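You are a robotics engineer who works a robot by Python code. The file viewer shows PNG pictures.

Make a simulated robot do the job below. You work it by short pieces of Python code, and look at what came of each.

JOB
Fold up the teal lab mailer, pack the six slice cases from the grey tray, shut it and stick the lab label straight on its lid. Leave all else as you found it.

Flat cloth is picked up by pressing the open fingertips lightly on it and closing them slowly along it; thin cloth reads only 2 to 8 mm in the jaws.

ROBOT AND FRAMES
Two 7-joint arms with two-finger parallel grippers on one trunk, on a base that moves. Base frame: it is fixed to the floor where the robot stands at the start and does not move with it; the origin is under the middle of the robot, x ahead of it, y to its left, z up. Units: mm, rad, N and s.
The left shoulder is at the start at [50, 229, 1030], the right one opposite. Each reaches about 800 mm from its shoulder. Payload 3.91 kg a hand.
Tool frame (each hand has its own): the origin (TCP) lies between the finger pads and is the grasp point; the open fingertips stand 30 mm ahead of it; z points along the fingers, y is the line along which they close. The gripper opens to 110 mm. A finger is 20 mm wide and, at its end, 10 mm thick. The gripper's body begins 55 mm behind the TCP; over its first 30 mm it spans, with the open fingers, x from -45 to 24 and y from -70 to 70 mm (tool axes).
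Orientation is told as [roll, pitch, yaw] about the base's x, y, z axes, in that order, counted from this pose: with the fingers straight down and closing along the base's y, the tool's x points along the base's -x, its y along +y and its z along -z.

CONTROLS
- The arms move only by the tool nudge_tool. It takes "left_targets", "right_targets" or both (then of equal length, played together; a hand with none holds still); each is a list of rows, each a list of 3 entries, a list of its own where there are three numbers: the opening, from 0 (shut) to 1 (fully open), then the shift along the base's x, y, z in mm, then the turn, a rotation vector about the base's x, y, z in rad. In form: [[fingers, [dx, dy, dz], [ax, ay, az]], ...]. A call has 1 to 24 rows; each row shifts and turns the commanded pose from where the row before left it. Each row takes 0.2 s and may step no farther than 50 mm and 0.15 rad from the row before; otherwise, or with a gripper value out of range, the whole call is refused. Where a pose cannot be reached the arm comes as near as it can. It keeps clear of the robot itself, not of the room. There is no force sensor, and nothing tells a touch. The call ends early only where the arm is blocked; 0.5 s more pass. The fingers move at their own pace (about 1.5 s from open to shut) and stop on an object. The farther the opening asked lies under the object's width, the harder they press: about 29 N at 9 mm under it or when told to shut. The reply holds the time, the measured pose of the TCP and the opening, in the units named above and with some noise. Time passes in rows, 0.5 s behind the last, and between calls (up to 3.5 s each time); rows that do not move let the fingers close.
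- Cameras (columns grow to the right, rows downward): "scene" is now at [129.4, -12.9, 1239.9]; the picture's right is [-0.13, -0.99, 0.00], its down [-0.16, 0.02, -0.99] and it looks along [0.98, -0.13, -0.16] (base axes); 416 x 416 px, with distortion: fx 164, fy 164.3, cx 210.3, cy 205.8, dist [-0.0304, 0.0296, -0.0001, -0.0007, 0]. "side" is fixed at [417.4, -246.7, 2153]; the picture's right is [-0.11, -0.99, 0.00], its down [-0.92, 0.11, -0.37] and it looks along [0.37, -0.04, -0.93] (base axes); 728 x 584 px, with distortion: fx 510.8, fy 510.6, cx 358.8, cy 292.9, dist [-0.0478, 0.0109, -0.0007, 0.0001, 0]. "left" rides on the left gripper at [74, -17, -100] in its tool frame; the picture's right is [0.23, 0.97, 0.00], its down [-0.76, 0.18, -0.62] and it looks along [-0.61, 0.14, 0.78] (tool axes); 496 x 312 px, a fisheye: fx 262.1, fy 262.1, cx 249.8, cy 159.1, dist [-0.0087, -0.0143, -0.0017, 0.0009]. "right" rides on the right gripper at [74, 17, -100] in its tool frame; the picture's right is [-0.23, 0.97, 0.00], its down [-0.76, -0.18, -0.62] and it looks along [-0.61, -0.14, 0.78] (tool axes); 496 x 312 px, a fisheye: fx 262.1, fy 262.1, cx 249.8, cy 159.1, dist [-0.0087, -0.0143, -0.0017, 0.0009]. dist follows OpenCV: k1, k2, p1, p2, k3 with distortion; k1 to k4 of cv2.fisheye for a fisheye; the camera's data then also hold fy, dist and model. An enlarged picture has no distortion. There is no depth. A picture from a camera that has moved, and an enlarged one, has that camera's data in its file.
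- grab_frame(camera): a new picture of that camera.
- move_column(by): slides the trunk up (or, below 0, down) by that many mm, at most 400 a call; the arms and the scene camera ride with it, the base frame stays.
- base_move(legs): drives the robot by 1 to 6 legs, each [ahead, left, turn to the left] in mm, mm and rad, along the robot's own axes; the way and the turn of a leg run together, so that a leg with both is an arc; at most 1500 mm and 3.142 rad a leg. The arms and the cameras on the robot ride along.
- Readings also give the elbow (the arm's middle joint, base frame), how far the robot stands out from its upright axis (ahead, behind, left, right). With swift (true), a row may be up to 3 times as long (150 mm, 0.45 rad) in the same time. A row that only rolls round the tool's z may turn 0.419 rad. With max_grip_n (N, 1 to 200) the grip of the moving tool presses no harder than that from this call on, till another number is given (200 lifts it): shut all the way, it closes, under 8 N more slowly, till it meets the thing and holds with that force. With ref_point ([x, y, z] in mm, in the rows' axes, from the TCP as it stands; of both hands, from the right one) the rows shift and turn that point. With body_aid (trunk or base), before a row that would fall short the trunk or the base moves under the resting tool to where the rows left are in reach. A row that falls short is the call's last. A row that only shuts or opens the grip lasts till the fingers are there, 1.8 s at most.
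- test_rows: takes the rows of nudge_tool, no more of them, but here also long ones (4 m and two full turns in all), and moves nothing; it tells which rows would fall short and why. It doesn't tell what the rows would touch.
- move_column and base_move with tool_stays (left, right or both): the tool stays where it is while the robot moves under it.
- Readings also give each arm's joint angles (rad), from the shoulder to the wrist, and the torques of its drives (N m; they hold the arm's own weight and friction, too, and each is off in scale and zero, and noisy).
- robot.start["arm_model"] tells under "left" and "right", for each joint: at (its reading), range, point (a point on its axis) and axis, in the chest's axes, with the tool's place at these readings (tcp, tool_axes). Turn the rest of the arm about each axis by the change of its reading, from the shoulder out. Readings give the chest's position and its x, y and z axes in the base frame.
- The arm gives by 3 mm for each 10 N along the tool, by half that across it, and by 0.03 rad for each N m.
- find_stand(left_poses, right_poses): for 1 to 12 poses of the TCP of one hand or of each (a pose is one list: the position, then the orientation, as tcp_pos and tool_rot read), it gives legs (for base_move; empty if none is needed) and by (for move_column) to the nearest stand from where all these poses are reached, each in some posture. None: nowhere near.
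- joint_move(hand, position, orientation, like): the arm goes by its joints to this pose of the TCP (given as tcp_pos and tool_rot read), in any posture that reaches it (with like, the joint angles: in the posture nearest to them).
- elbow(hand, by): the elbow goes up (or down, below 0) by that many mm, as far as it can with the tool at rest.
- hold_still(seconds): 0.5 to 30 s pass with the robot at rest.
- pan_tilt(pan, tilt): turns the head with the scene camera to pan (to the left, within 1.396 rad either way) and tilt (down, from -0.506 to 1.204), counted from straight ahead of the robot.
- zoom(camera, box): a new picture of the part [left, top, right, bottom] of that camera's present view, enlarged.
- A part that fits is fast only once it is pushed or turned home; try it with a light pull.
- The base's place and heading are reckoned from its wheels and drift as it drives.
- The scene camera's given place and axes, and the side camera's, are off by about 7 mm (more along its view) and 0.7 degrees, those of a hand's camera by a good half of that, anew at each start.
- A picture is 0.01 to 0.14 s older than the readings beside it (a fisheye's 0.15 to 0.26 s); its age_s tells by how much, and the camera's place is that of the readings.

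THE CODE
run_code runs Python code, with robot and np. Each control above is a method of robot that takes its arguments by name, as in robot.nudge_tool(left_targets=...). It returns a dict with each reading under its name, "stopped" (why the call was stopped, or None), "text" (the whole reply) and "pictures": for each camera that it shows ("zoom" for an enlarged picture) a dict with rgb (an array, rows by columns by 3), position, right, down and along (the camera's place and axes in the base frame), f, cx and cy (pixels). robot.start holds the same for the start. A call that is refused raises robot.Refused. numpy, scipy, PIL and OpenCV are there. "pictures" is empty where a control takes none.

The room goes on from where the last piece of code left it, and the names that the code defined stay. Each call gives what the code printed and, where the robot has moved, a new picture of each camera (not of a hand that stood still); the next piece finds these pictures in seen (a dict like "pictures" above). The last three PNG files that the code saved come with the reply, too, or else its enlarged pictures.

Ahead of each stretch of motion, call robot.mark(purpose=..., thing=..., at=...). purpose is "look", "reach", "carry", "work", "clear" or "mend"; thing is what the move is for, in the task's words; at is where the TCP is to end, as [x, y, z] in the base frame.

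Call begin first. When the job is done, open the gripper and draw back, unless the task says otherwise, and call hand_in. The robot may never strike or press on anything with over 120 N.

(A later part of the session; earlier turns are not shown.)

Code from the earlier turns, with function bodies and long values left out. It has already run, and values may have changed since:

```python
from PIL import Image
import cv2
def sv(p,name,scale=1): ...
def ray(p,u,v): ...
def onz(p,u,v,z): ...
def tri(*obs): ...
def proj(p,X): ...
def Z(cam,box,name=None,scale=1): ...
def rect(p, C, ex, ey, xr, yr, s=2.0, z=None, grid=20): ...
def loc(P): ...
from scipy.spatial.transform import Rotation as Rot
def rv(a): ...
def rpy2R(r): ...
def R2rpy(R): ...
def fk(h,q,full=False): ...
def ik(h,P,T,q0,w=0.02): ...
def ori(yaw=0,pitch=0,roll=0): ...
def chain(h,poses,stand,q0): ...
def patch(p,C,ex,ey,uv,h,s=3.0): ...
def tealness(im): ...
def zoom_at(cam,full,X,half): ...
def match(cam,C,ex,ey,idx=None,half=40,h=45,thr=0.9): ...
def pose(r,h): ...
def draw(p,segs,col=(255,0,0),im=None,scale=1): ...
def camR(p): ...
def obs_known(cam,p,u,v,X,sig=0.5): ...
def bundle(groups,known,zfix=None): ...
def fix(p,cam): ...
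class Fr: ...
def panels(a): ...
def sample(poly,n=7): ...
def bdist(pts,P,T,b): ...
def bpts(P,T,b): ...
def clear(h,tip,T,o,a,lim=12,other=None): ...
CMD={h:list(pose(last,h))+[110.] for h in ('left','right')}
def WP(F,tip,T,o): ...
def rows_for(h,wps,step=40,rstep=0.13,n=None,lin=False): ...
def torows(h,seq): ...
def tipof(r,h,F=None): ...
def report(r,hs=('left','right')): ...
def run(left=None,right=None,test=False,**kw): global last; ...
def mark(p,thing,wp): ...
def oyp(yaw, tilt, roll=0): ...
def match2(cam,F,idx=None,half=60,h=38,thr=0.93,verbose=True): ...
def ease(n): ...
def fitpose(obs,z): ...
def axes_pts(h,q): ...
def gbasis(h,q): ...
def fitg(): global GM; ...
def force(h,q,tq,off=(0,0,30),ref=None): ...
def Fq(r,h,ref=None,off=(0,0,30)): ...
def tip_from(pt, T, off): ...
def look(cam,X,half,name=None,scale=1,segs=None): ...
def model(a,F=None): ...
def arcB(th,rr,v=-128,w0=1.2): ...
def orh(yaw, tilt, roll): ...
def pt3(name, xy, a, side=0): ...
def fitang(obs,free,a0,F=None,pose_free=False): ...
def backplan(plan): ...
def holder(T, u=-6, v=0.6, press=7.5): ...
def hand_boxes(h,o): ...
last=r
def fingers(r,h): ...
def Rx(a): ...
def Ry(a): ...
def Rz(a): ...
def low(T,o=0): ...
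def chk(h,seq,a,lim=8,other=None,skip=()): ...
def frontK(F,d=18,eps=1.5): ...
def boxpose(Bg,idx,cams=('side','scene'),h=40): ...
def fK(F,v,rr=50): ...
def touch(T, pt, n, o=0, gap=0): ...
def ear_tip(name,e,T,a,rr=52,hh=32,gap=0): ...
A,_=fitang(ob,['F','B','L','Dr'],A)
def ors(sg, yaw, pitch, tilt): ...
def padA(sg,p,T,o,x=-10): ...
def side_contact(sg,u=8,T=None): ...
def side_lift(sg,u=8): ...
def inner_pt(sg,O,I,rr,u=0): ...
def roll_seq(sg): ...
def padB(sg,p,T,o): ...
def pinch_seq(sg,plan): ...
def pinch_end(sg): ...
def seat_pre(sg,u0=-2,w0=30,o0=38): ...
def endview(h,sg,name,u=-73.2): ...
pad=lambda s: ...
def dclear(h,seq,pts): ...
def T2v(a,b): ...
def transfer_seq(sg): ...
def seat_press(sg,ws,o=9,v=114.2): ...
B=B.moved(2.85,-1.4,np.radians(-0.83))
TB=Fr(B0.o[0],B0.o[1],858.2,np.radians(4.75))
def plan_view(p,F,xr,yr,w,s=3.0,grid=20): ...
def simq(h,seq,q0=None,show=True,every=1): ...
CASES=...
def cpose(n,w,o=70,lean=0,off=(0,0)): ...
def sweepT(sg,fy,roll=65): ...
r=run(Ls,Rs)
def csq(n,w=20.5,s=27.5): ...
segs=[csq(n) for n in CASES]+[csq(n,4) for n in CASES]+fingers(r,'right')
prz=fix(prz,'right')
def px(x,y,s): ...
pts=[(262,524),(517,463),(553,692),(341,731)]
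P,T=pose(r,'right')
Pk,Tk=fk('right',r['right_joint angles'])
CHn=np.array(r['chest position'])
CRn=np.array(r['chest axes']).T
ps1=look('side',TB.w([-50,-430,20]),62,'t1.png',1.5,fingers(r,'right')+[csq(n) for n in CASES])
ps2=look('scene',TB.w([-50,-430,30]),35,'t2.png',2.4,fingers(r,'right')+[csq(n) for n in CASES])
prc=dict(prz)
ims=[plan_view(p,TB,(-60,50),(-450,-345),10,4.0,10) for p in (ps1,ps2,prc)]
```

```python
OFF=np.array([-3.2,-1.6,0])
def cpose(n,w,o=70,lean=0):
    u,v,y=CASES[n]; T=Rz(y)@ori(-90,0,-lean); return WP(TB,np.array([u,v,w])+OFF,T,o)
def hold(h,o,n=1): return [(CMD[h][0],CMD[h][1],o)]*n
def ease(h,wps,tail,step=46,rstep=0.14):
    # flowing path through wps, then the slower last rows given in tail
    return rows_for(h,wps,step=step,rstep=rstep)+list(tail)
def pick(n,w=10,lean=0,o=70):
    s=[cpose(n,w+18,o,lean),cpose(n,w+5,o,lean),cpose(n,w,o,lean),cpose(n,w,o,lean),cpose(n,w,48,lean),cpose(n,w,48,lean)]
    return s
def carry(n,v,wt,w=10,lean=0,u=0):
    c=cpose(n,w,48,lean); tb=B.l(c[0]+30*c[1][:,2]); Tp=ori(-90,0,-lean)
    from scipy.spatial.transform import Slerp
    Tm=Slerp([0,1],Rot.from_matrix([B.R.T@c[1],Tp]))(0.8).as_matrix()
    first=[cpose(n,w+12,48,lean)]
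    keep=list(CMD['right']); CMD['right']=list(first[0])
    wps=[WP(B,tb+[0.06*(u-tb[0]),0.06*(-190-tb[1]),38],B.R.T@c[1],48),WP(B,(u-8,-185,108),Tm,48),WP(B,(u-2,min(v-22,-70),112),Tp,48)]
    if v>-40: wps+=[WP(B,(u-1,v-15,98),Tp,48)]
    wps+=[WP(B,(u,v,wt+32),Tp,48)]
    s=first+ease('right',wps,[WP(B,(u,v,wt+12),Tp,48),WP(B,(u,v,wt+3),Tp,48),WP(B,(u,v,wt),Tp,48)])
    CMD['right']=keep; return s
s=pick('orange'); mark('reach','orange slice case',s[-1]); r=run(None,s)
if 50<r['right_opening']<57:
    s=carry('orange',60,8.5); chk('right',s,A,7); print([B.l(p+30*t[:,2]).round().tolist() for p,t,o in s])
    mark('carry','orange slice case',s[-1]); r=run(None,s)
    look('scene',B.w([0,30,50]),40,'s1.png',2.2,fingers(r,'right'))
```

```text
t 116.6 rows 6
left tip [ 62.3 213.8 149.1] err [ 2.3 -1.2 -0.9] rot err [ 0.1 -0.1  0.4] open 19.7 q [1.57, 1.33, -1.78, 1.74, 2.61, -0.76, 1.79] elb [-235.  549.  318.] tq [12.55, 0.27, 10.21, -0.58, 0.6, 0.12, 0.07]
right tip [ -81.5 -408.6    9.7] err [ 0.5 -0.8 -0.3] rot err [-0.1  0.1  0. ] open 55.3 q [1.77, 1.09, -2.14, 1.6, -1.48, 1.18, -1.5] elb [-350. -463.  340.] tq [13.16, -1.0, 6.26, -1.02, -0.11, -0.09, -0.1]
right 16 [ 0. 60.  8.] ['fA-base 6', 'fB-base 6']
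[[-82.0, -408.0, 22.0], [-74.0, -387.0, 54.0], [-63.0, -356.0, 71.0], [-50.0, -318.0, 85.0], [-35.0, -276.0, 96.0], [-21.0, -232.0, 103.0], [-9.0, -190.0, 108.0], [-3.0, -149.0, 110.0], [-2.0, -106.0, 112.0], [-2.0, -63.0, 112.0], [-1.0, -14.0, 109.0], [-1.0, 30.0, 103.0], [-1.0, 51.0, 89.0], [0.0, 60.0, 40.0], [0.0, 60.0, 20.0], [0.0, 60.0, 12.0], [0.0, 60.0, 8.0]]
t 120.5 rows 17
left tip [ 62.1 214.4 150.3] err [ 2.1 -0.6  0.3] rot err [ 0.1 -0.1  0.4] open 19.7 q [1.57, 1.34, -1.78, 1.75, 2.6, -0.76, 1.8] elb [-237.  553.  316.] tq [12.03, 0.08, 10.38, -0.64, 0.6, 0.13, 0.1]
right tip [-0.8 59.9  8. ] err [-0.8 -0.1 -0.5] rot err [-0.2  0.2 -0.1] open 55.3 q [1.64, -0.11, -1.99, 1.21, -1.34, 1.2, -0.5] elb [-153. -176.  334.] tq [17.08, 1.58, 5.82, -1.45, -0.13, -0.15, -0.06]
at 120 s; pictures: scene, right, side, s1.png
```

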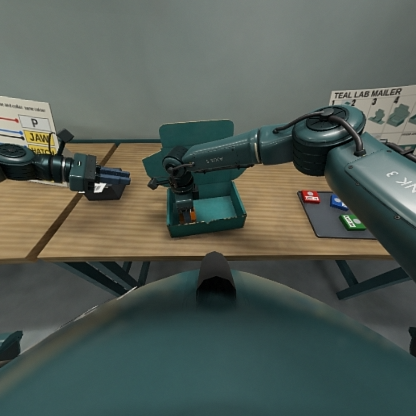

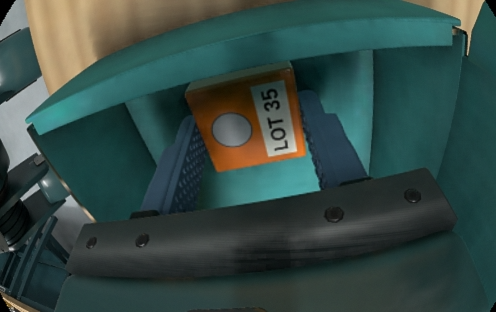

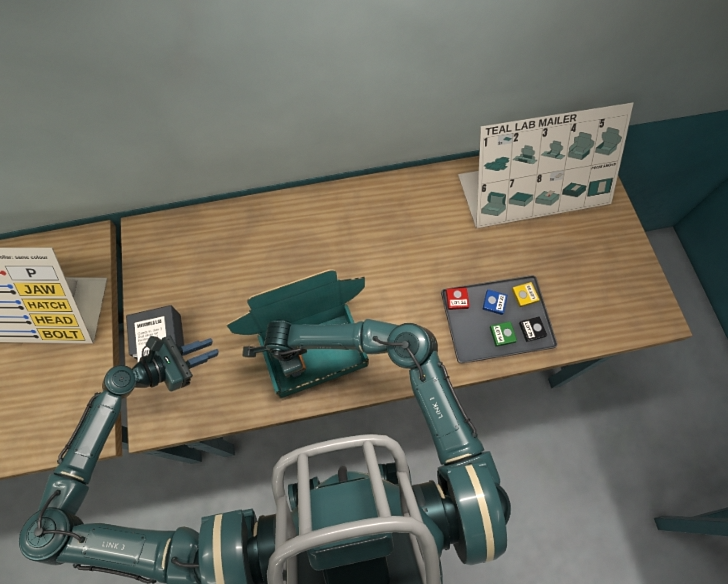

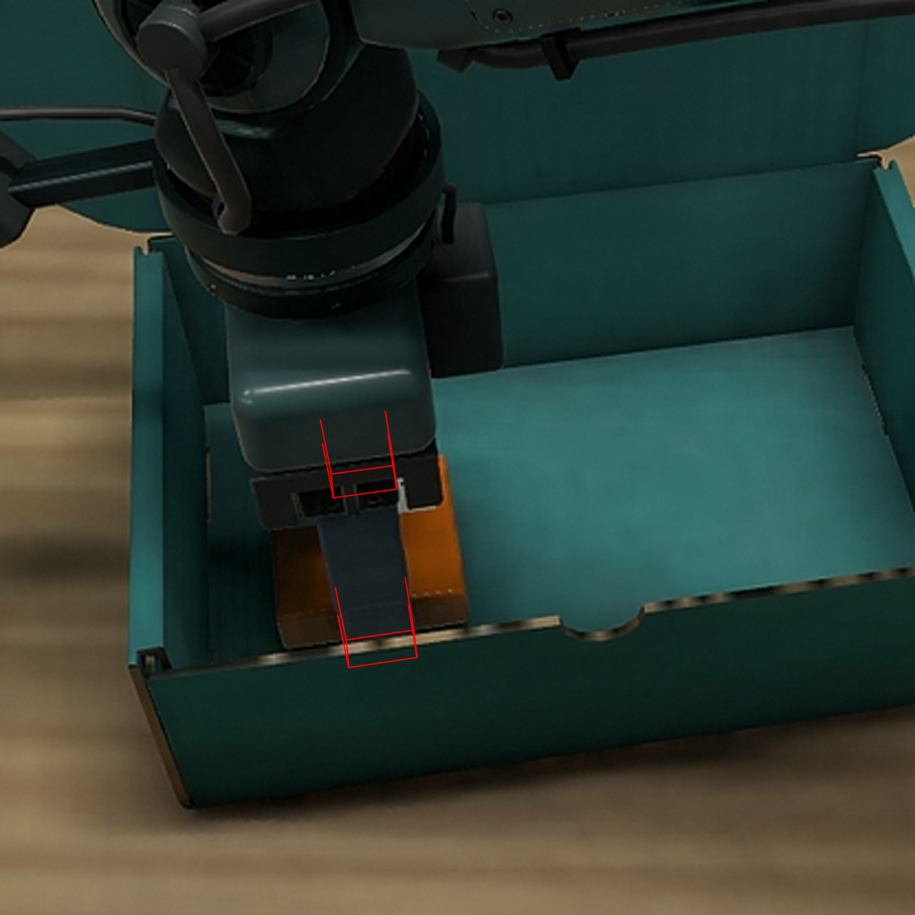

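```python
pa=robot.zoom(camera='right',box=[160,30,340,200])['pictures']['zoom']; sv(pa,'a0.png',1.6)
print('F',Fq(r,'right'))
def leave(v,wt,n,lean=0,lean0=0,wend=42,u=0,o=70):
    c=cpose(n,wend,o,lean); tb=B.l(c[0]+30*c[1][:,2]); Tp=ori(-90,0,-lean0)
    from scipy.spatial.transform import Slerp
    Tm=Slerp([0,1],Rot.from_matrix([Tp,B.R.T@c[1]]))(0.3).as_matrix()
    first=[WP(B,(u,v,wt),Tp,70)]*2+[WP(B,(u,v,wt+20),Tp,70)]
    keep=list(CMD['right']); CMD['right']=list(first[-1])
    wps=[WP(B,(u-1,v-6,62),Tp,70),WP(B,(u-3,min(v-30,-72),98),Tp,70),WP(B,(u-9,-150,100),Tm,70),WP(B,tb+[0.2*(u-tb[0]),0.2*(-150-tb[1]),26],B.R.T@c[1],o),c]
    s=first+ease('right',wps,[])
    CMD['right']=keep; return s
s=leave(60,8.5,'red',wend=36); chk('right',s[2:],A,7); print([B.l(p+30*t[:,2]).round().tolist() for p,t,o in s])
mark('clear','orange slice case',s[3]); r=run(None,s[:2])
pa=robot.zoom(camera='right',box=[160,30,340,200])['pictures']['zoom']; sv(pa,'a1.png',1.6)
mark('reach','red slice case',cpose('red',13)); r=run(None,s[2:])
prz=robot.zoom(camera='right',box=[150,20,370,220])['pictures']['zoom']
Image.fromarray(draw(fix(prz,'right'),[csq(n) for n in CASES if n!='orange']+fingers(r,'right'),scale=2.2)).save('r1.png')
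```

```text
F [-1.  -0.1  2.7]
[[0.0, 60.0, 8.0], [0.0, 60.0, 8.0], [0.0, 60.0, 28.0], [-1.0, 52.0, 65.0], [-2.0, 24.0, 81.0], [-2.0, -19.0, 92.0], [-3.0, -65.0, 98.0], [-6.0, -104.0, 99.0], [-9.0, -144.0, 100.0], [-9.0, -183.0, 99.0], [-7.0, -223.0, 94.0], [-4.0, -262.0, 87.0], [-1.0, -301.0, 78.0], [2.0, -339.0, 68.0], [4.0, -376.0, 55.0], [4.0, -411.0, 36.0]]
t 121.2 rows 2
left tip [ 62.  214.4 150.3] err [ 2.  -0.6  0.3] rot err [ 0.1 -0.1  0.4] open 19.7 q [1.57, 1.34, -1.78, 1.75, 2.6, -0.76, 1.8] elb [-237.  553.  316.] tq [12.48, -0.02, 10.35, -0.56, 0.58, 0.13, 0.05]
right tip [-0.8 59.8  8.1] err [-0.8 -0.2 -0.4] rot err [-0.2  0.2 -0.1] open 69.9 q [1.65, -0.11, -1.99, 1.21, -1.34, 1.2, -0.5] elb [-153. -176.  334.] tq [16.38, 0.39, 5.65, -1.68, -0.08, -0.11, -0.1]
t 124.5 rows 14
left tip [ 62.  214.3 150.6] err [ 2.  -0.7  0.6] rot err [ 0.1 -0.1  0.4] open 19.7 q [1.58, 1.34, -1.78, 1.75, 2.6, -0.77, 1.8] elb [-230.  555.  316.] tq [12.03, 0.08, 10.24, -0.72, 0.6, 0.13, 0.02]
right tip [   2.3 -410.4   38.2] err [-1.6  0.2  2.2] rot err [0.1 0.3 0.1] open 69.9 q [1.75, 0.83, -2.1, 1.21, -1.3, 1.25, -1.16] elb [-283. -429.  346.] tq [16.51, -0.33, 5.4, -1.76, -0.16, -0.17, -0.06]
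at 124 s; pictures: scene, right, side, a0.png, a1.png, r1.png
```

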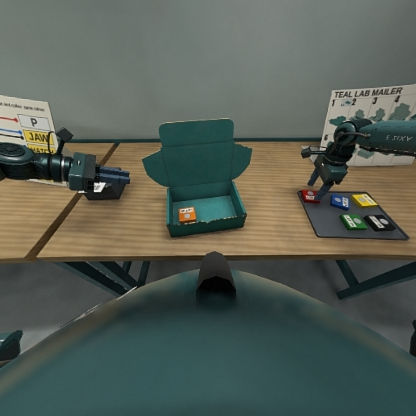

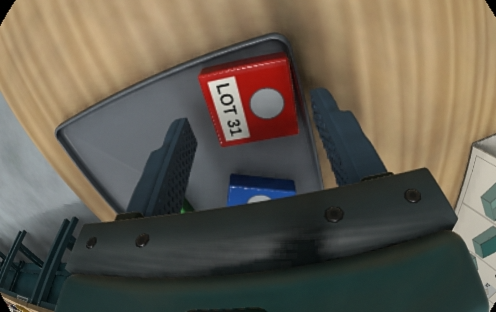

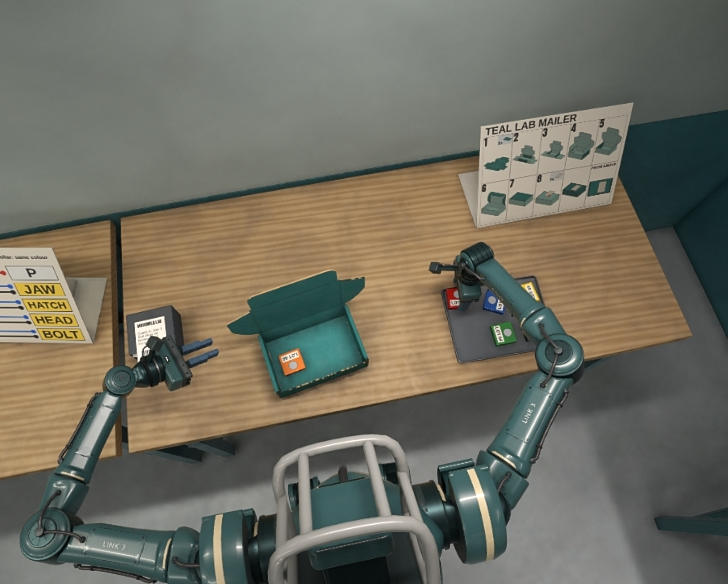

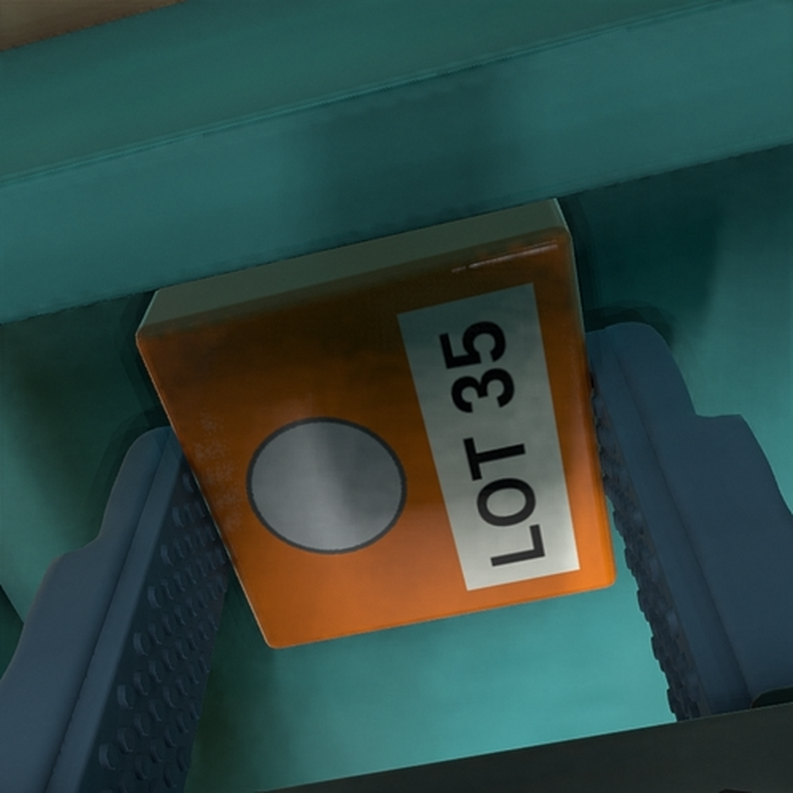

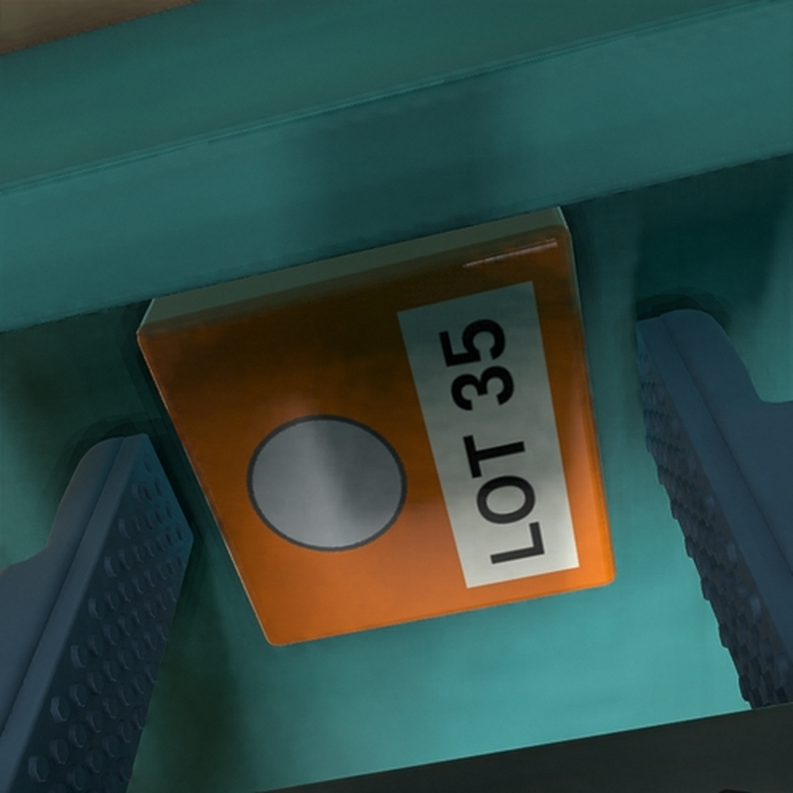

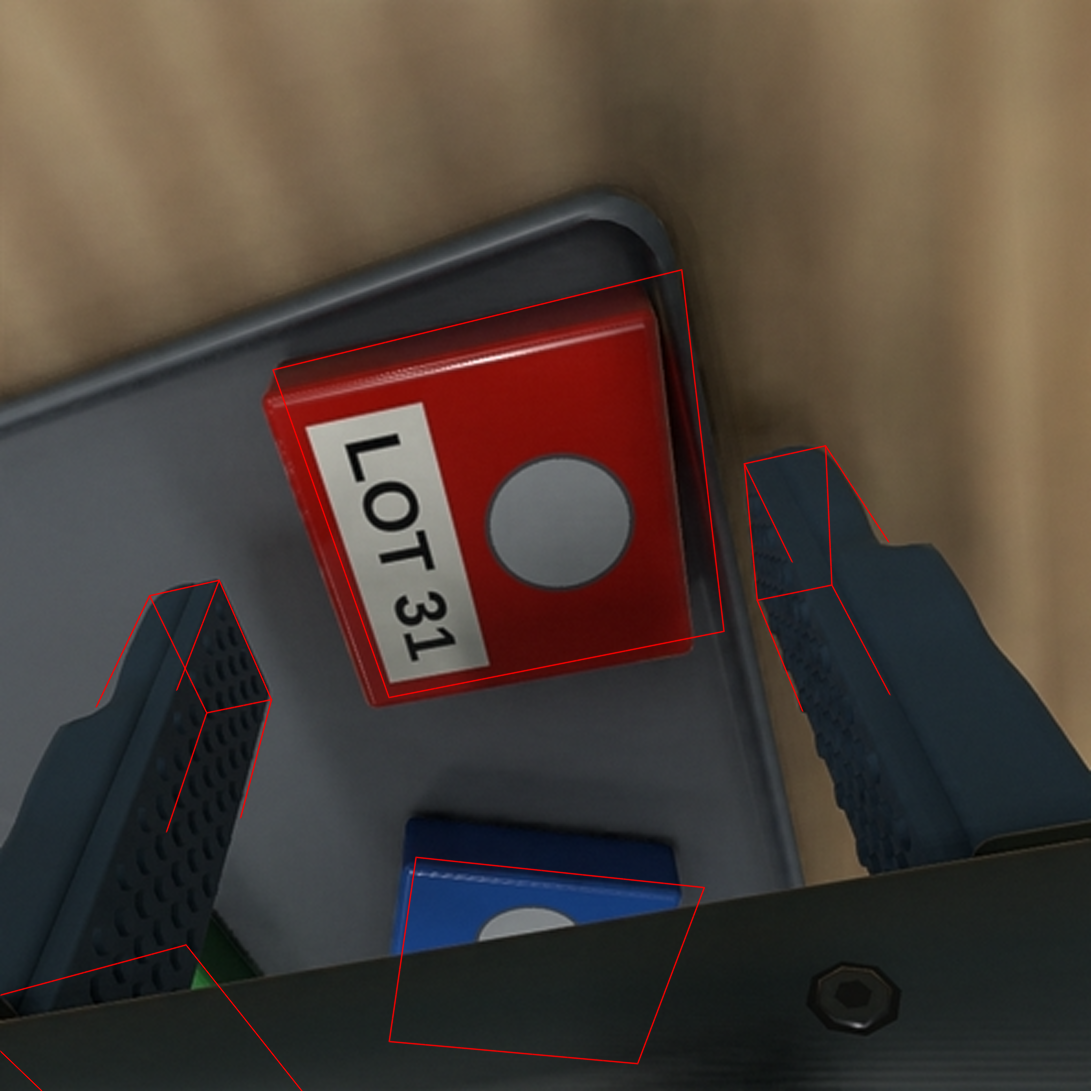

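```python
from scipy.optimize import least_squares
def casefit(p,pts,sc,h='right',half=27.3):
    # pose of a level square (top face) from picked corners, relative to the measured fingertip centre, TB axes
    p=fix(p,h); rays=[ray(p,*px(x,y,sc)) for x,y in pts]
    Q=np.array([TB.l(onz(p,*px(x,y,sc),858.2+20)) for x,y in pts]); c=Q.mean(0)
    def f(x):
        Z=np.array([TB.l(onz(p,*px(a,b,sc),858.2+x[0])) for a,b in pts]); return np.linalg.norm(Z-np.roll(Z,1,0),axis=1)-2*half
    w=least_squares(f,[20.]).x[0]; Q=np.array([TB.l(onz(p,*px(x,y,sc),858.2+w)) for x,y in pts])
    P,T=pose(last,h); e=Q[1]-Q[0]+Q[2]-Q[3]
    print('centre',Q.mean(0),'rel to meas tip',Q.mean(0)-TB.l(P+30*T[:,2]),'sides',np.linalg.norm(Q-np.roll(Q,1,0),axis=1),'yaw',np.degrees(np.arctan2(e[1],e[0])))
casefit(prz,[(265,406),(658,314),(693,651),(372,707)],2.2)
print('cam in tool',pose(last,'right')[1].T@(prz['position']-pose(last,'right')[0]))
look('side',B.w([0,0,40]),55,'b1.png',1.3,model(A)+[[B.w(np.array([0,60,19])+np.array([a*27.5,b*27.5,0])) for a,b in((1,1),(1,-1),(-1,-1),(-1,1),(1,1))]])
```

```text
centre [  -3.  -406.5   16.1] rel to meas tip [  0.   -3.2 -22.1] sides [53.4 55.7 54.5 54.7] yaw -8.17521618666809
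cam in tool [ 73.5  17.9 -99.2]
at 124 s; pictures: b1.png
```

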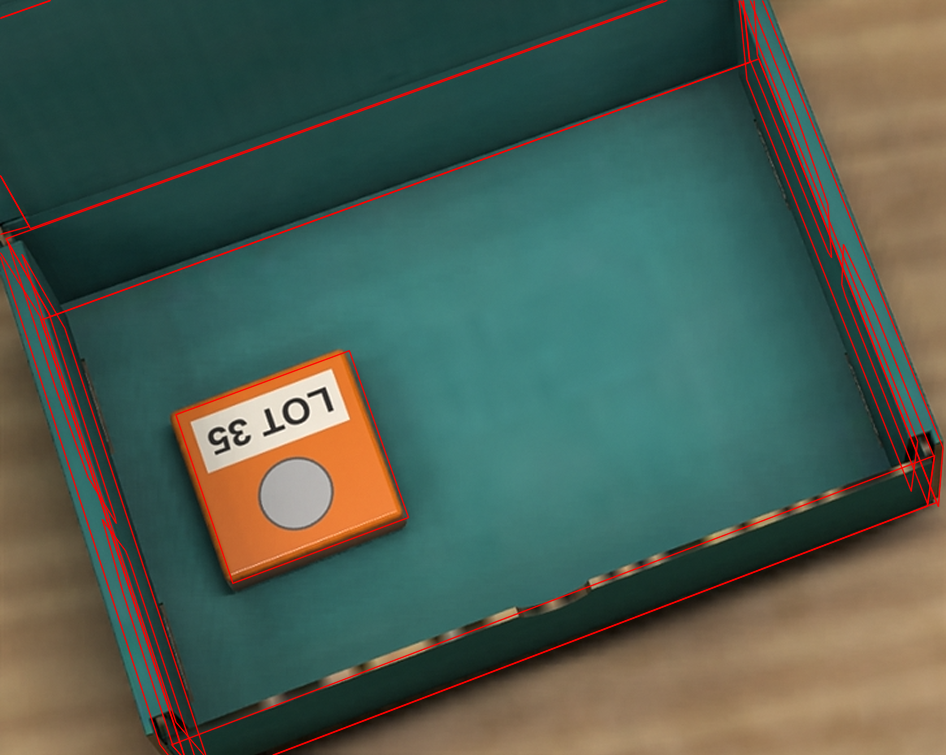

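```python
def pnp_case(p,pts,sc,half=27.5):
    K=np.array([[p['f'],0,p['cx']],[0,p['f'],p['cy']],[0,0,1.]]); uv=np.array([px(x,y,sc) for x,y in pts],float)
    ob=np.array([[-half,half,0],[half,half,0],[half,-half,0],[-half,-half,0]],float)
    ok,rv_,tv=cv2.solvePnP(ob,uv,K,None,flags=cv2.SOLVEPNP_IPPE_SQUARE)
    Rc=np.array([p['right'],p['down'],p['along']]).T; return TB.R.T@Rc@tv.ravel(), TB.R.T@Rc@cv2.Rodrigues(rv_)[0][:,2]
print('held orange',pnp_case(pa,[(135,333),(572,228),(616,583),(271,648)],1.6))
print('red',pnp_case(prz,[(263,405),(659,312),(694,652),(371,708)],2.2))
# discs and labels give a second scale
def dirs(p,pts,sc): return [ray(p,*px(x,y,sc))[1] for x,y in pts]
def depth(p,pts,sc):
    D=np.array([d/-d[2] for d in dirs(p,pts,sc)]); return D
Do=depth(pa,[(398,311),(532,281),(578,566),(467,587)],1.6); Dr=depth(prz,[(423,403),(306,428),(391,681),(490,665)],2.2)
so=np.linalg.norm(Do-np.roll(Do,1,0),axis=1); sr=np.linalg.norm(Dr-np.roll(Dr,1,0),axis=1); print(so*120,sr*120,so.sum()/sr.sum())
```

```text
held orange (array([  -4.5,  -73.1, -120.4]), array([ 0., -0.,  1.]))
red (array([ -25.6,  -71.4, -148.9]), array([ 0., -0.,  1.]))
[44.7 16.8 44.5 16.8] [36.1 13.8 35.8 13.5] 1.2373643102628398
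at 124 s; pictures: none, as the robot has not moved
```

```python
def pick(n,w=10,lean=0,o=70,first=True):
    return ([cpose(n,w+18,o,lean)] if first else [])+[cpose(n,w+5,o,lean),cpose(n,w,o,lean),cpose(n,w,o,lean),cpose(n,w,48,lean),cpose(n,w,48,lean)]
s=pick('red',12.3,first=False); mark('reach','red slice case',s[-1]); r=run(None,s)
if 50<r['right_opening']<57:
    s=carry('red',0,10.2,w=12.3); chk('right',s,A,5)
    mark('carry','red slice case',s[-1]); r=run(None,s)
    pa=robot.zoom(camera='right',box=[160,30,340,200])['pictures']['zoom']; sv(pa,'a0.png',1.2)
    if 50<r['right_opening']<57:
        s=leave(0,10.2,'blue',wend=36); chk('right',s[2:],A,7)
        mark('clear','red slice case',s[3]); r=run(None,s[:3])
        mark('reach','blue slice case',cpose('blue',10)); r=run(None,s[3:])
        prz=robot.zoom(camera='right',box=[150,20,370,220])['pictures']['zoom']
        Image.fromarray(draw(fix(prz,'right'),[csq(n) for n in ('blue','green','black','yellow')]+fingers(r,'right'),scale=1.6)).save('r1.png')
```

```text
t 126.3 rows 5
left tip [ 62.  214.3 150.3] err [ 2.  -0.7  0.3] rot err [ 0.1 -0.1  0.4] open 19.7 q [1.58, 1.34, -1.78, 1.75, 2.6, -0.77, 1.8] elb [-230.  555.  316.] tq [12.5, 0.15, 10.19, -0.52, 0.62, 0.11, 0.06]
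right tip [   2.7 -410.3   14. ] err [-1.2  0.3  1.7] rot err [-0.   0.2  0.1] open 55.0 q [1.7, 0.82, -2.1, 1.19, -1.31, 1.21, -1.16] elb [-278. -421.  336.] tq [16.16, -0.49, 5.7, -1.94, -0.07, -0.1, -0.09]
t 129.5 rows 15
left tip [ 61.9 214.5 150.3] err [ 1.9 -0.5  0.3] rot err [ 0.1 -0.1  0.4] open 19.7 q [1.57, 1.33, -1.78, 1.74, 2.61, -0.76, 1.78] elb [-233.  553.  320.] tq [12.95, 0.04, 10.14, -0.6, 0.61, 0.1, 0.06]
right tip [ 0.8  0.7 12.4] err [0.8 0.7 2.2] rot err [-0.2  0.1  0.1] open 55.0 q [1.67, 0.06, -2.01, 1.35, -1.36, 1.18, -0.53] elb [-155. -229.  344.] tq [14.84, 1.26, 4.92, -0.95, -0.2, 0.13, -0.15]
t 130.9 rows 3
left tip [ 61.8 214.4 150.5] err [ 1.8 -0.6  0.5] rot err [ 0.1 -0.1  0.4] open 19.7 q [1.57, 1.33, -1.78, 1.74, 2.61, -0.76, 1.78] elb [-233.  553.  320.] tq [11.98, 0.16, 10.34, -0.62, 0.56, 0.11, 0.08]
right tip [-0.8 -0.2 31.7] err [-0.8 -0.2  1.5] rot err [-0.1 -0.1  0.1] open 69.9 q [1.7, 0.08, -2.0, 1.38, -1.35, 1.2, -0.52] elb [-157. -233.  357.] tq [15.92, 0.98, 5.97, -1.88, 0.0, -0.05, -0.15]
t 133.9 rows 12
left tip [ 62.  214.8 150.1] err [ 2.  -0.2  0.1] rot err [ 0.1 -0.1  0.4] open 19.7 q [1.57, 1.34, -1.78, 1.74, 2.61, -0.76, 1.79] elb [-231.  551.  315.] tq [12.18, 0.17, 10.57, -0.73, 0.66, 0.07, 0.06]
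right tip [ -46.9 -497.5   37.6] err [-5.2  2.6  1.6] rot err [-0.  -0.   0.2] open 69.9 q [1.77, 1.01, -2.13, 1.18, -1.31, 1.25, -0.99] elb [-330. -455.  348.] tq [14.95, -1.68, 5.46, -1.54, -0.1, -0.24, -0.07]
at 134 s; pictures: scene, right, side, a0.png, r1.png
```

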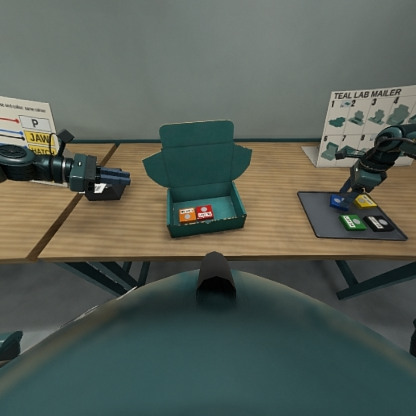

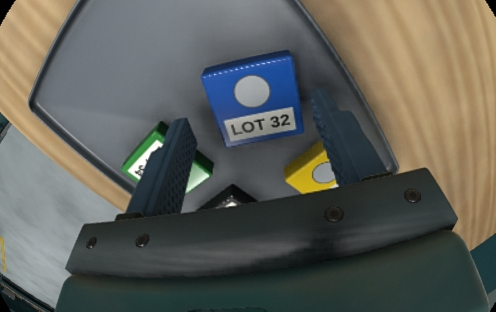

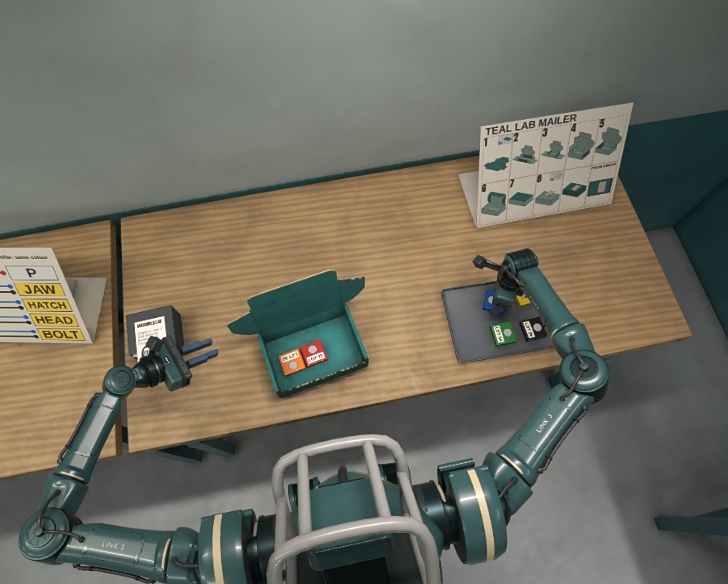

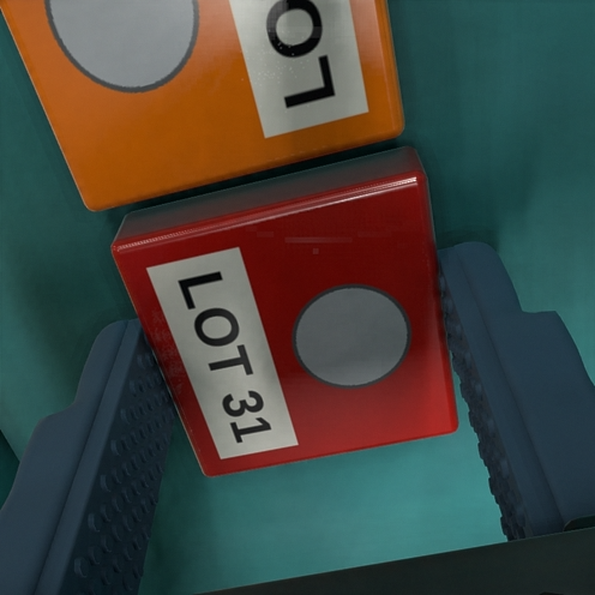

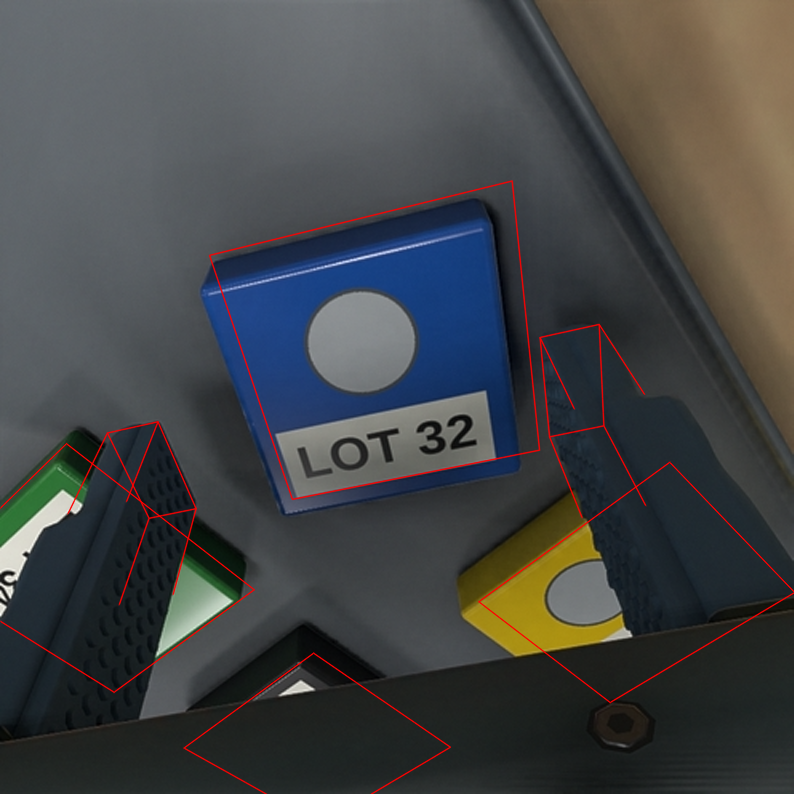

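```python
def cycle(n,v,wt,nxt,w=10,lean=0,nlean=0,no=70,o=70):
    global r
    s=pick(n,w,lean,o,first=False); mark('reach',n+' slice case',s[-1]); r=run(None,s)
    if not 50<r['right_opening']<57: print('grip?'); return
    s=carry(n,v,wt,w=w,lean=lean); chk('right',s,A,5)
    mark('carry',n+' slice case',s[-1]); r=run(None,s); print('F',Fq(r,'right'))
    sv(robot.zoom(camera='right',box=[160,30,340,200])['pictures']['zoom'],'a0.png',1.2)
    if nxt is None or not 50<r['right_opening']<57: return
    s=leave(v,wt,nxt,lean=nlean,lean0=lean,wend=36,o=no); chk('right',s[2:],A,7)
    mark('reach',nxt+' slice case',cpose(nxt,10,70,nlean)); r=run(None,s)
    prz=robot.zoom(camera='right',box=[150,20,370,220])['pictures']['zoom']
    Image.fromarray(draw(fix(prz,'right'),[csq(nxt)]+fingers(r,'right'),scale=1.6)).save('r1.png'); return prz
prz=cycle('blue',-60,8,'green')
look('scene',B.w([0,0,30]),34,'s1.png',2.2)
```

```text
t 136.0 rows 5
left tip [ 61.9 214.4 150.1] err [ 1.9 -0.6  0.1] rot err [ 0.1 -0.1  0.4] open 19.7 q [1.57, 1.34, -1.78, 1.74, 2.61, -0.76, 1.79] elb [-231.  551.  315.] tq [12.38, 0.16, 10.36, -0.67, 0.57, 0.13, 0.07]
right tip [ -42.9 -500.1   11.8] err [-1.3  0.   1.8] rot err [-0.  -0.   0.1] open 54.9 q [1.7, 0.98, -2.13, 1.13, -1.3, 1.2, -1.0] elb [-323. -451.  333.] tq [14.54, -1.21, 5.6, -2.01, -0.06, -0.13, -0.11]
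t 139.8 rows 18
left tip [ 61.8 214.5 150. ] err [ 1.8 -0.5 -0. ] rot err [ 0.1 -0.1  0.3] open 19.7 q [1.57, 1.34, -1.78, 1.74, 2.61, -0.76, 1.79] elb [-231.  551.  315.] tq [12.81, 0.19, 10.25, -0.63, 0.59, 0.12, 0.07]
right tip [  0.1 -58.7   8.7] err [0.1 1.3 0.7] rot err [-0.1  0.2 -0.1] open 54.9 q [1.7, 0.21, -2.05, 1.45, -1.38, 1.14, -0.59] elb [-168. -276.  350.] tq [16.0, 1.18, 5.24, -1.27, -0.2, -0.11, -0.04]
F [-1.2  0.2  6.1]
t 143.3 rows 14
left tip [ 61.9 214.6 150. ] err [ 1.9 -0.4 -0. ] rot err [ 0.1 -0.1  0.4] open 19.7 q [1.58, 1.34, -1.78, 1.75, 2.6, -0.77, 1.8] elb [-236.  554.  315.] tq [12.36, -0.13, 10.33, -0.58, 0.56, 0.16, 0.08]
right tip [-129.8 -478.    39.9] err [0.2 2.8 3.9] rot err [-0.1 -0.   0.1] open 70.0 q [1.92, 1.3, -2.18, 1.6, -1.48, 1.29, -1.32] elb [-418. -479.  341.] tq [10.57, -3.94, 6.47, -1.1, -0.16, -0.18, -0.08]
at 143 s; pictures: scene, right, side, a0.png, r1.png, s1.png
```

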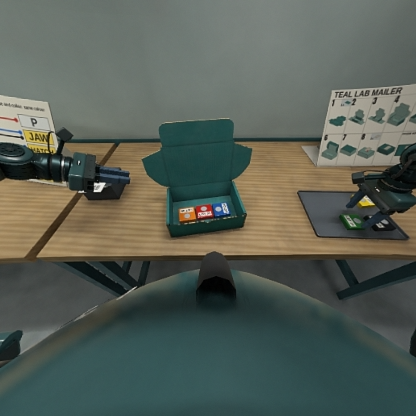

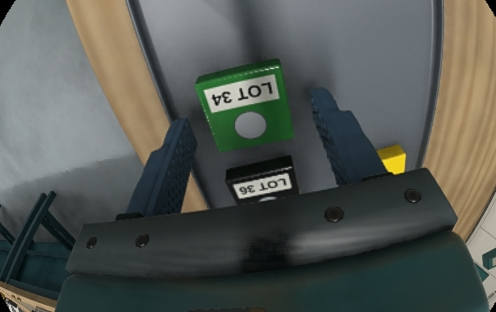

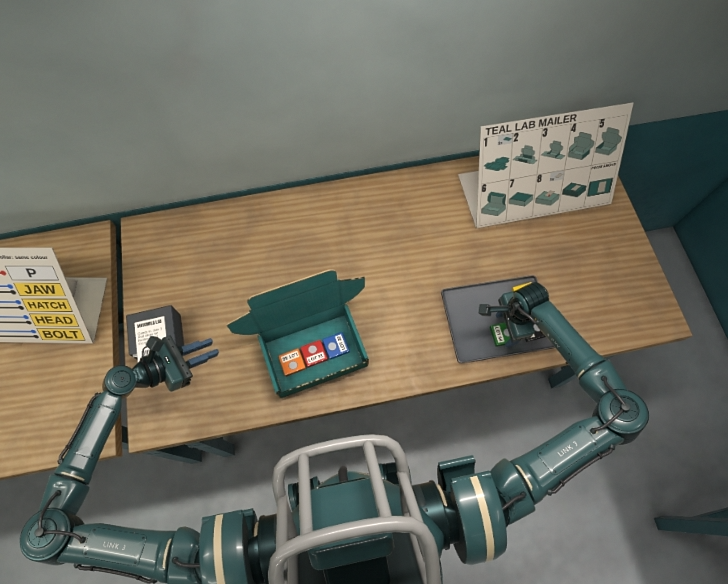

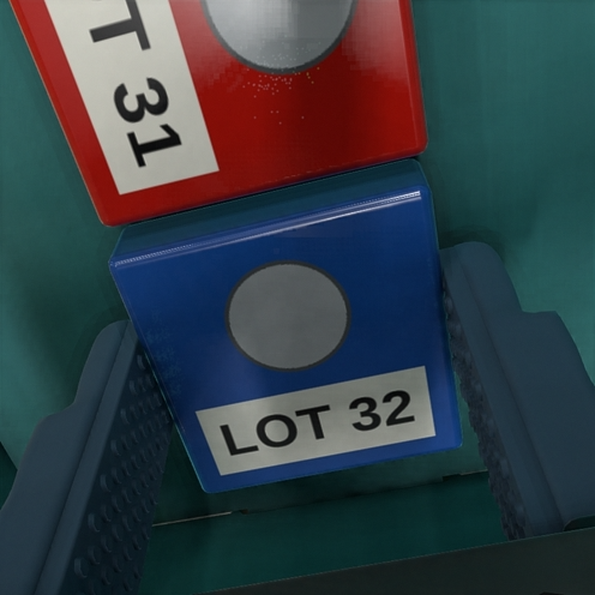

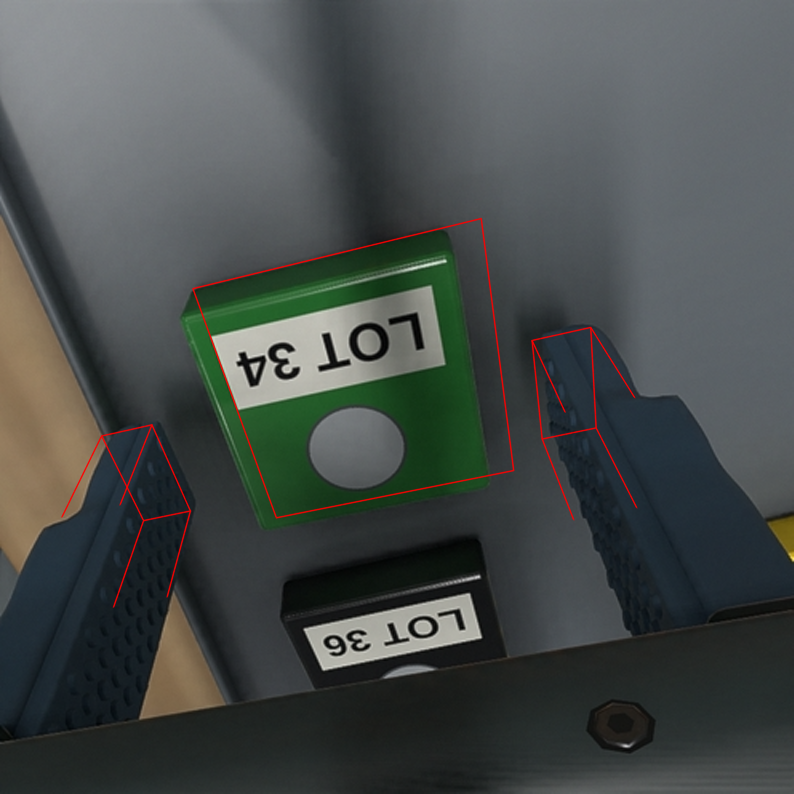

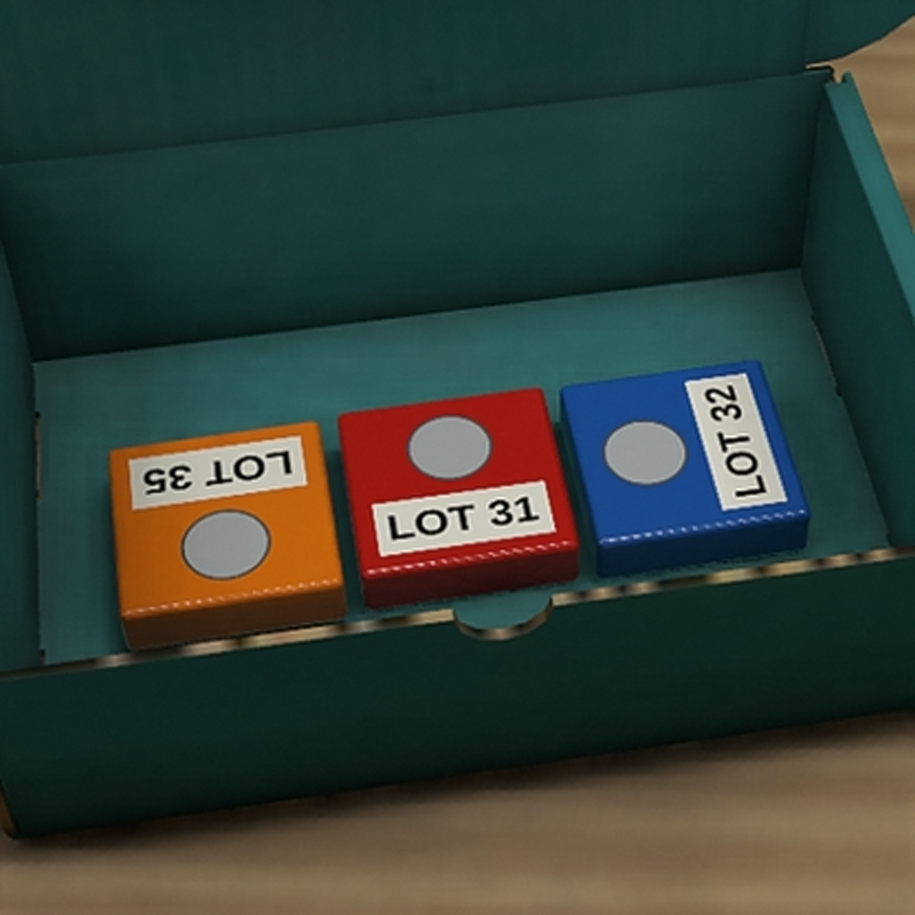

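```python
OFF=np.array([-5.2,-3.0,0])
prz=cycle('green',60,24,'black')
```

```text
t 145.2 rows 5
left tip [ 61.9 214.4 150.1] err [ 1.9 -0.6  0.1] rot err [ 0.1 -0.1  0.4] open 19.7 q [1.58, 1.34, -1.78, 1.75, 2.6, -0.77, 1.8] elb [-236.  554.  315.] tq [12.47, 0.16, 10.31, -0.63, 0.58, 0.11, 0.06]
right tip [-131.8 -479.4   12.4] err [0.4 2.4 2.4] rot err [-0.1 -0.   0.1] open 55.3 q [1.86, 1.29, -2.2, 1.59, -1.49, 1.22, -1.32] elb [-416. -479.  336.] tq [11.39, -2.81, 6.35, -0.94, -0.06, -0.12, -0.1]
t 149.4 rows 19
left tip [ 61.6 214.4 150.3] err [ 1.6 -0.6  0.3] rot err [ 0.1 -0.1  0.4] open 19.7 q [1.57, 1.34, -1.78, 1.75, 2.61, -0.76, 1.8] elb [-232.  553.  316.] tq [11.85, 0.06, 10.52, -0.88, 0.62, 0.1, 0.07]
right tip [-0.9 59.2 26.3] err [-0.9 -0.8  2.3] rot err [-0.  -0.2 -0.2] open 55.3 q [1.65, -0.08, -1.94, 1.24, -1.36, 1.25, -0.48] elb [-150. -184.  339.] tq [12.94, 0.05, 4.34, -1.48, -0.18, -0.47, -0.15]
F [-1.7 -1.8 12.2]
t 153.9 rows 19
left tip [ 61.9 214.6 149.9] err [ 1.9 -0.4 -0.1] rot err [ 0.1 -0.1  0.4] open 19.7 q [1.58, 1.34, -1.78, 1.75, 2.6, -0.77, 1.8] elb [-238.  553.  314.] tq [12.65, -0.05, 10.33, -0.58, 0.62, 0.1, 0.08]
right tip [-149.6 -561.4   37.1] err [-0.4  0.8  1.1] rot err [-0.   0.3  0.1] open 70.0 q [1.86, 1.34, -2.14, 1.34, -1.44, 1.32, -1.66] elb [-433. -482.  331.] tq [11.2, -2.95, 6.24, -1.01, -0.15, -0.08, -0.08]
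at 154 s; pictures: scene, right, side, a0.png, r1.png
```

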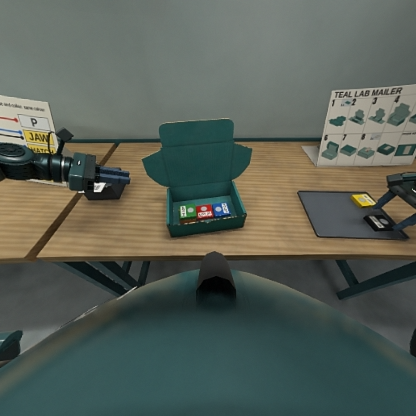

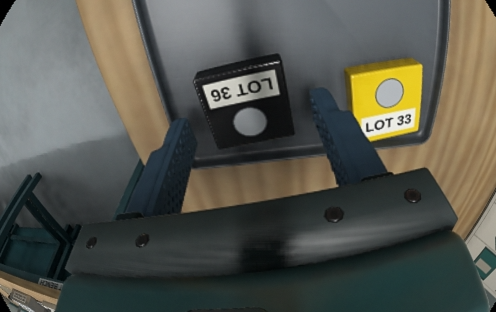

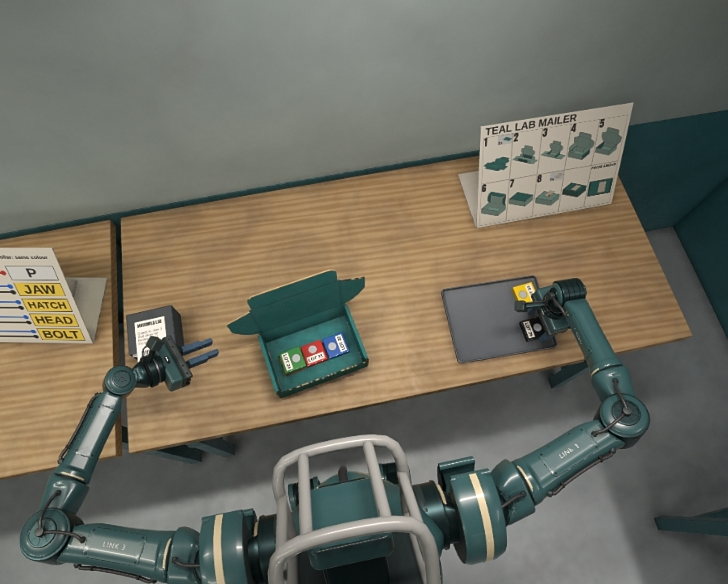

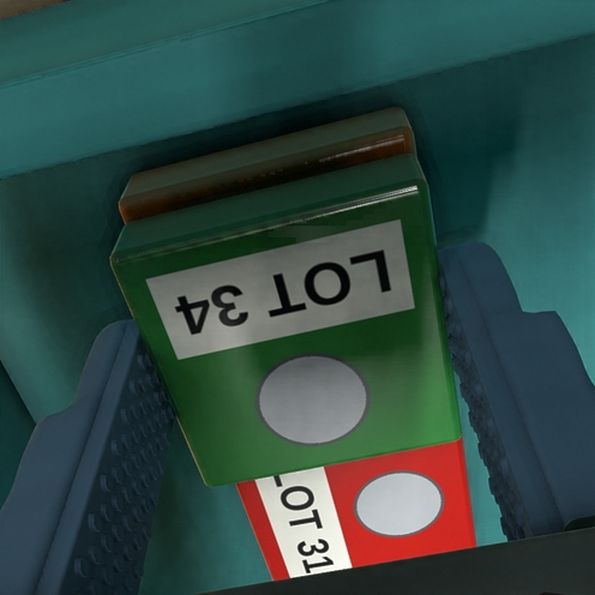

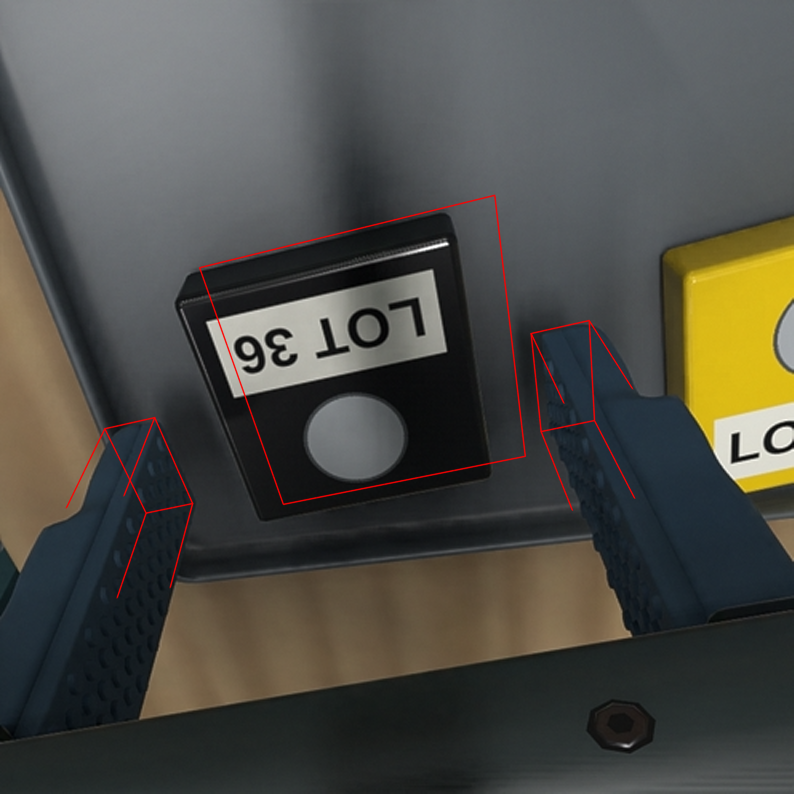

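```python
OFF=np.array([-7.5,-5.2,0])
prz=cycle('black',0,25,'yellow',nlean=4)
```

```text
t 155.6 rows 5
left tip [ 61.9 214.4 150.1] err [ 1.9 -0.6  0.1] rot err [ 0.1 -0.1  0.4] open 19.7 q [1.58, 1.34, -1.78, 1.75, 2.6, -0.77, 1.8] elb [-238.  553.  314.] tq [12.26, 0.09, 10.3, -0.72, 0.61, 0.16, 0.1]
right tip [-152.3 -565.    10.2] err [-0.5 -1.   0.2] rot err [-0.1  0.4 -0.1] open 54.8 q [1.79, 1.32, -2.15, 1.32, -1.43, 1.24, -1.67] elb [-422. -481.  330.] tq [10.83, -2.49, 6.04, -1.29, -0.1, -0.11, -0.1]
t 159.5 rows 18
left tip [ 60.5 213.9 151.9] err [ 0.5 -1.1  1.9] rot err [ 0.1 -0.1  0.3] open 19.7 q [1.58, 1.34, -1.78, 1.75, 2.6, -0.76, 1.8] elb [-232.  552.  314.] tq [12.01, -0.25, 10.26, -0.77, 0.63, 0.07, 0.08]
right tip [ 0.3  1.7 30. ] err [0.3 1.7 5. ] rot err [ 0.3 -0.2 -0.2] open 55.5 q [1.69, 0.09, -1.96, 1.38, -1.37, 1.22, -0.52] elb [-157. -239.  348.] tq [11.69, -1.43, 3.43, -0.03, 0.12, -0.59, -0.05]
F [-0.2 -2.9 15.8]
t 163.6 rows 17
left tip [ 61.5 214.7 150.7] err [ 1.5 -0.3  0.7] rot err [ 0.1 -0.1  0.2] open 19.7 q [1.58, 1.34, -1.78, 1.75, 2.6, -0.77, 1.81] elb [-236.  553.  313.] tq [12.07, -0.33, 10.22, -0.81, 0.61, 0.11, 0.04]
right tip [ -58.8 -591.5   33.1] err [-2.4 -0.3 -2.9] rot err [0.4 0.3 0.1] open 70.2 q [1.66, 0.98, -2.05, 0.83, -1.31, 1.3, -1.86] elb [-323. -449.  322.] tq [15.29, -0.12, 4.26, -2.16, -0.21, -0.2, -0.07]
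at 164 s; pictures: scene, right, side, a0.png, r1.png
```

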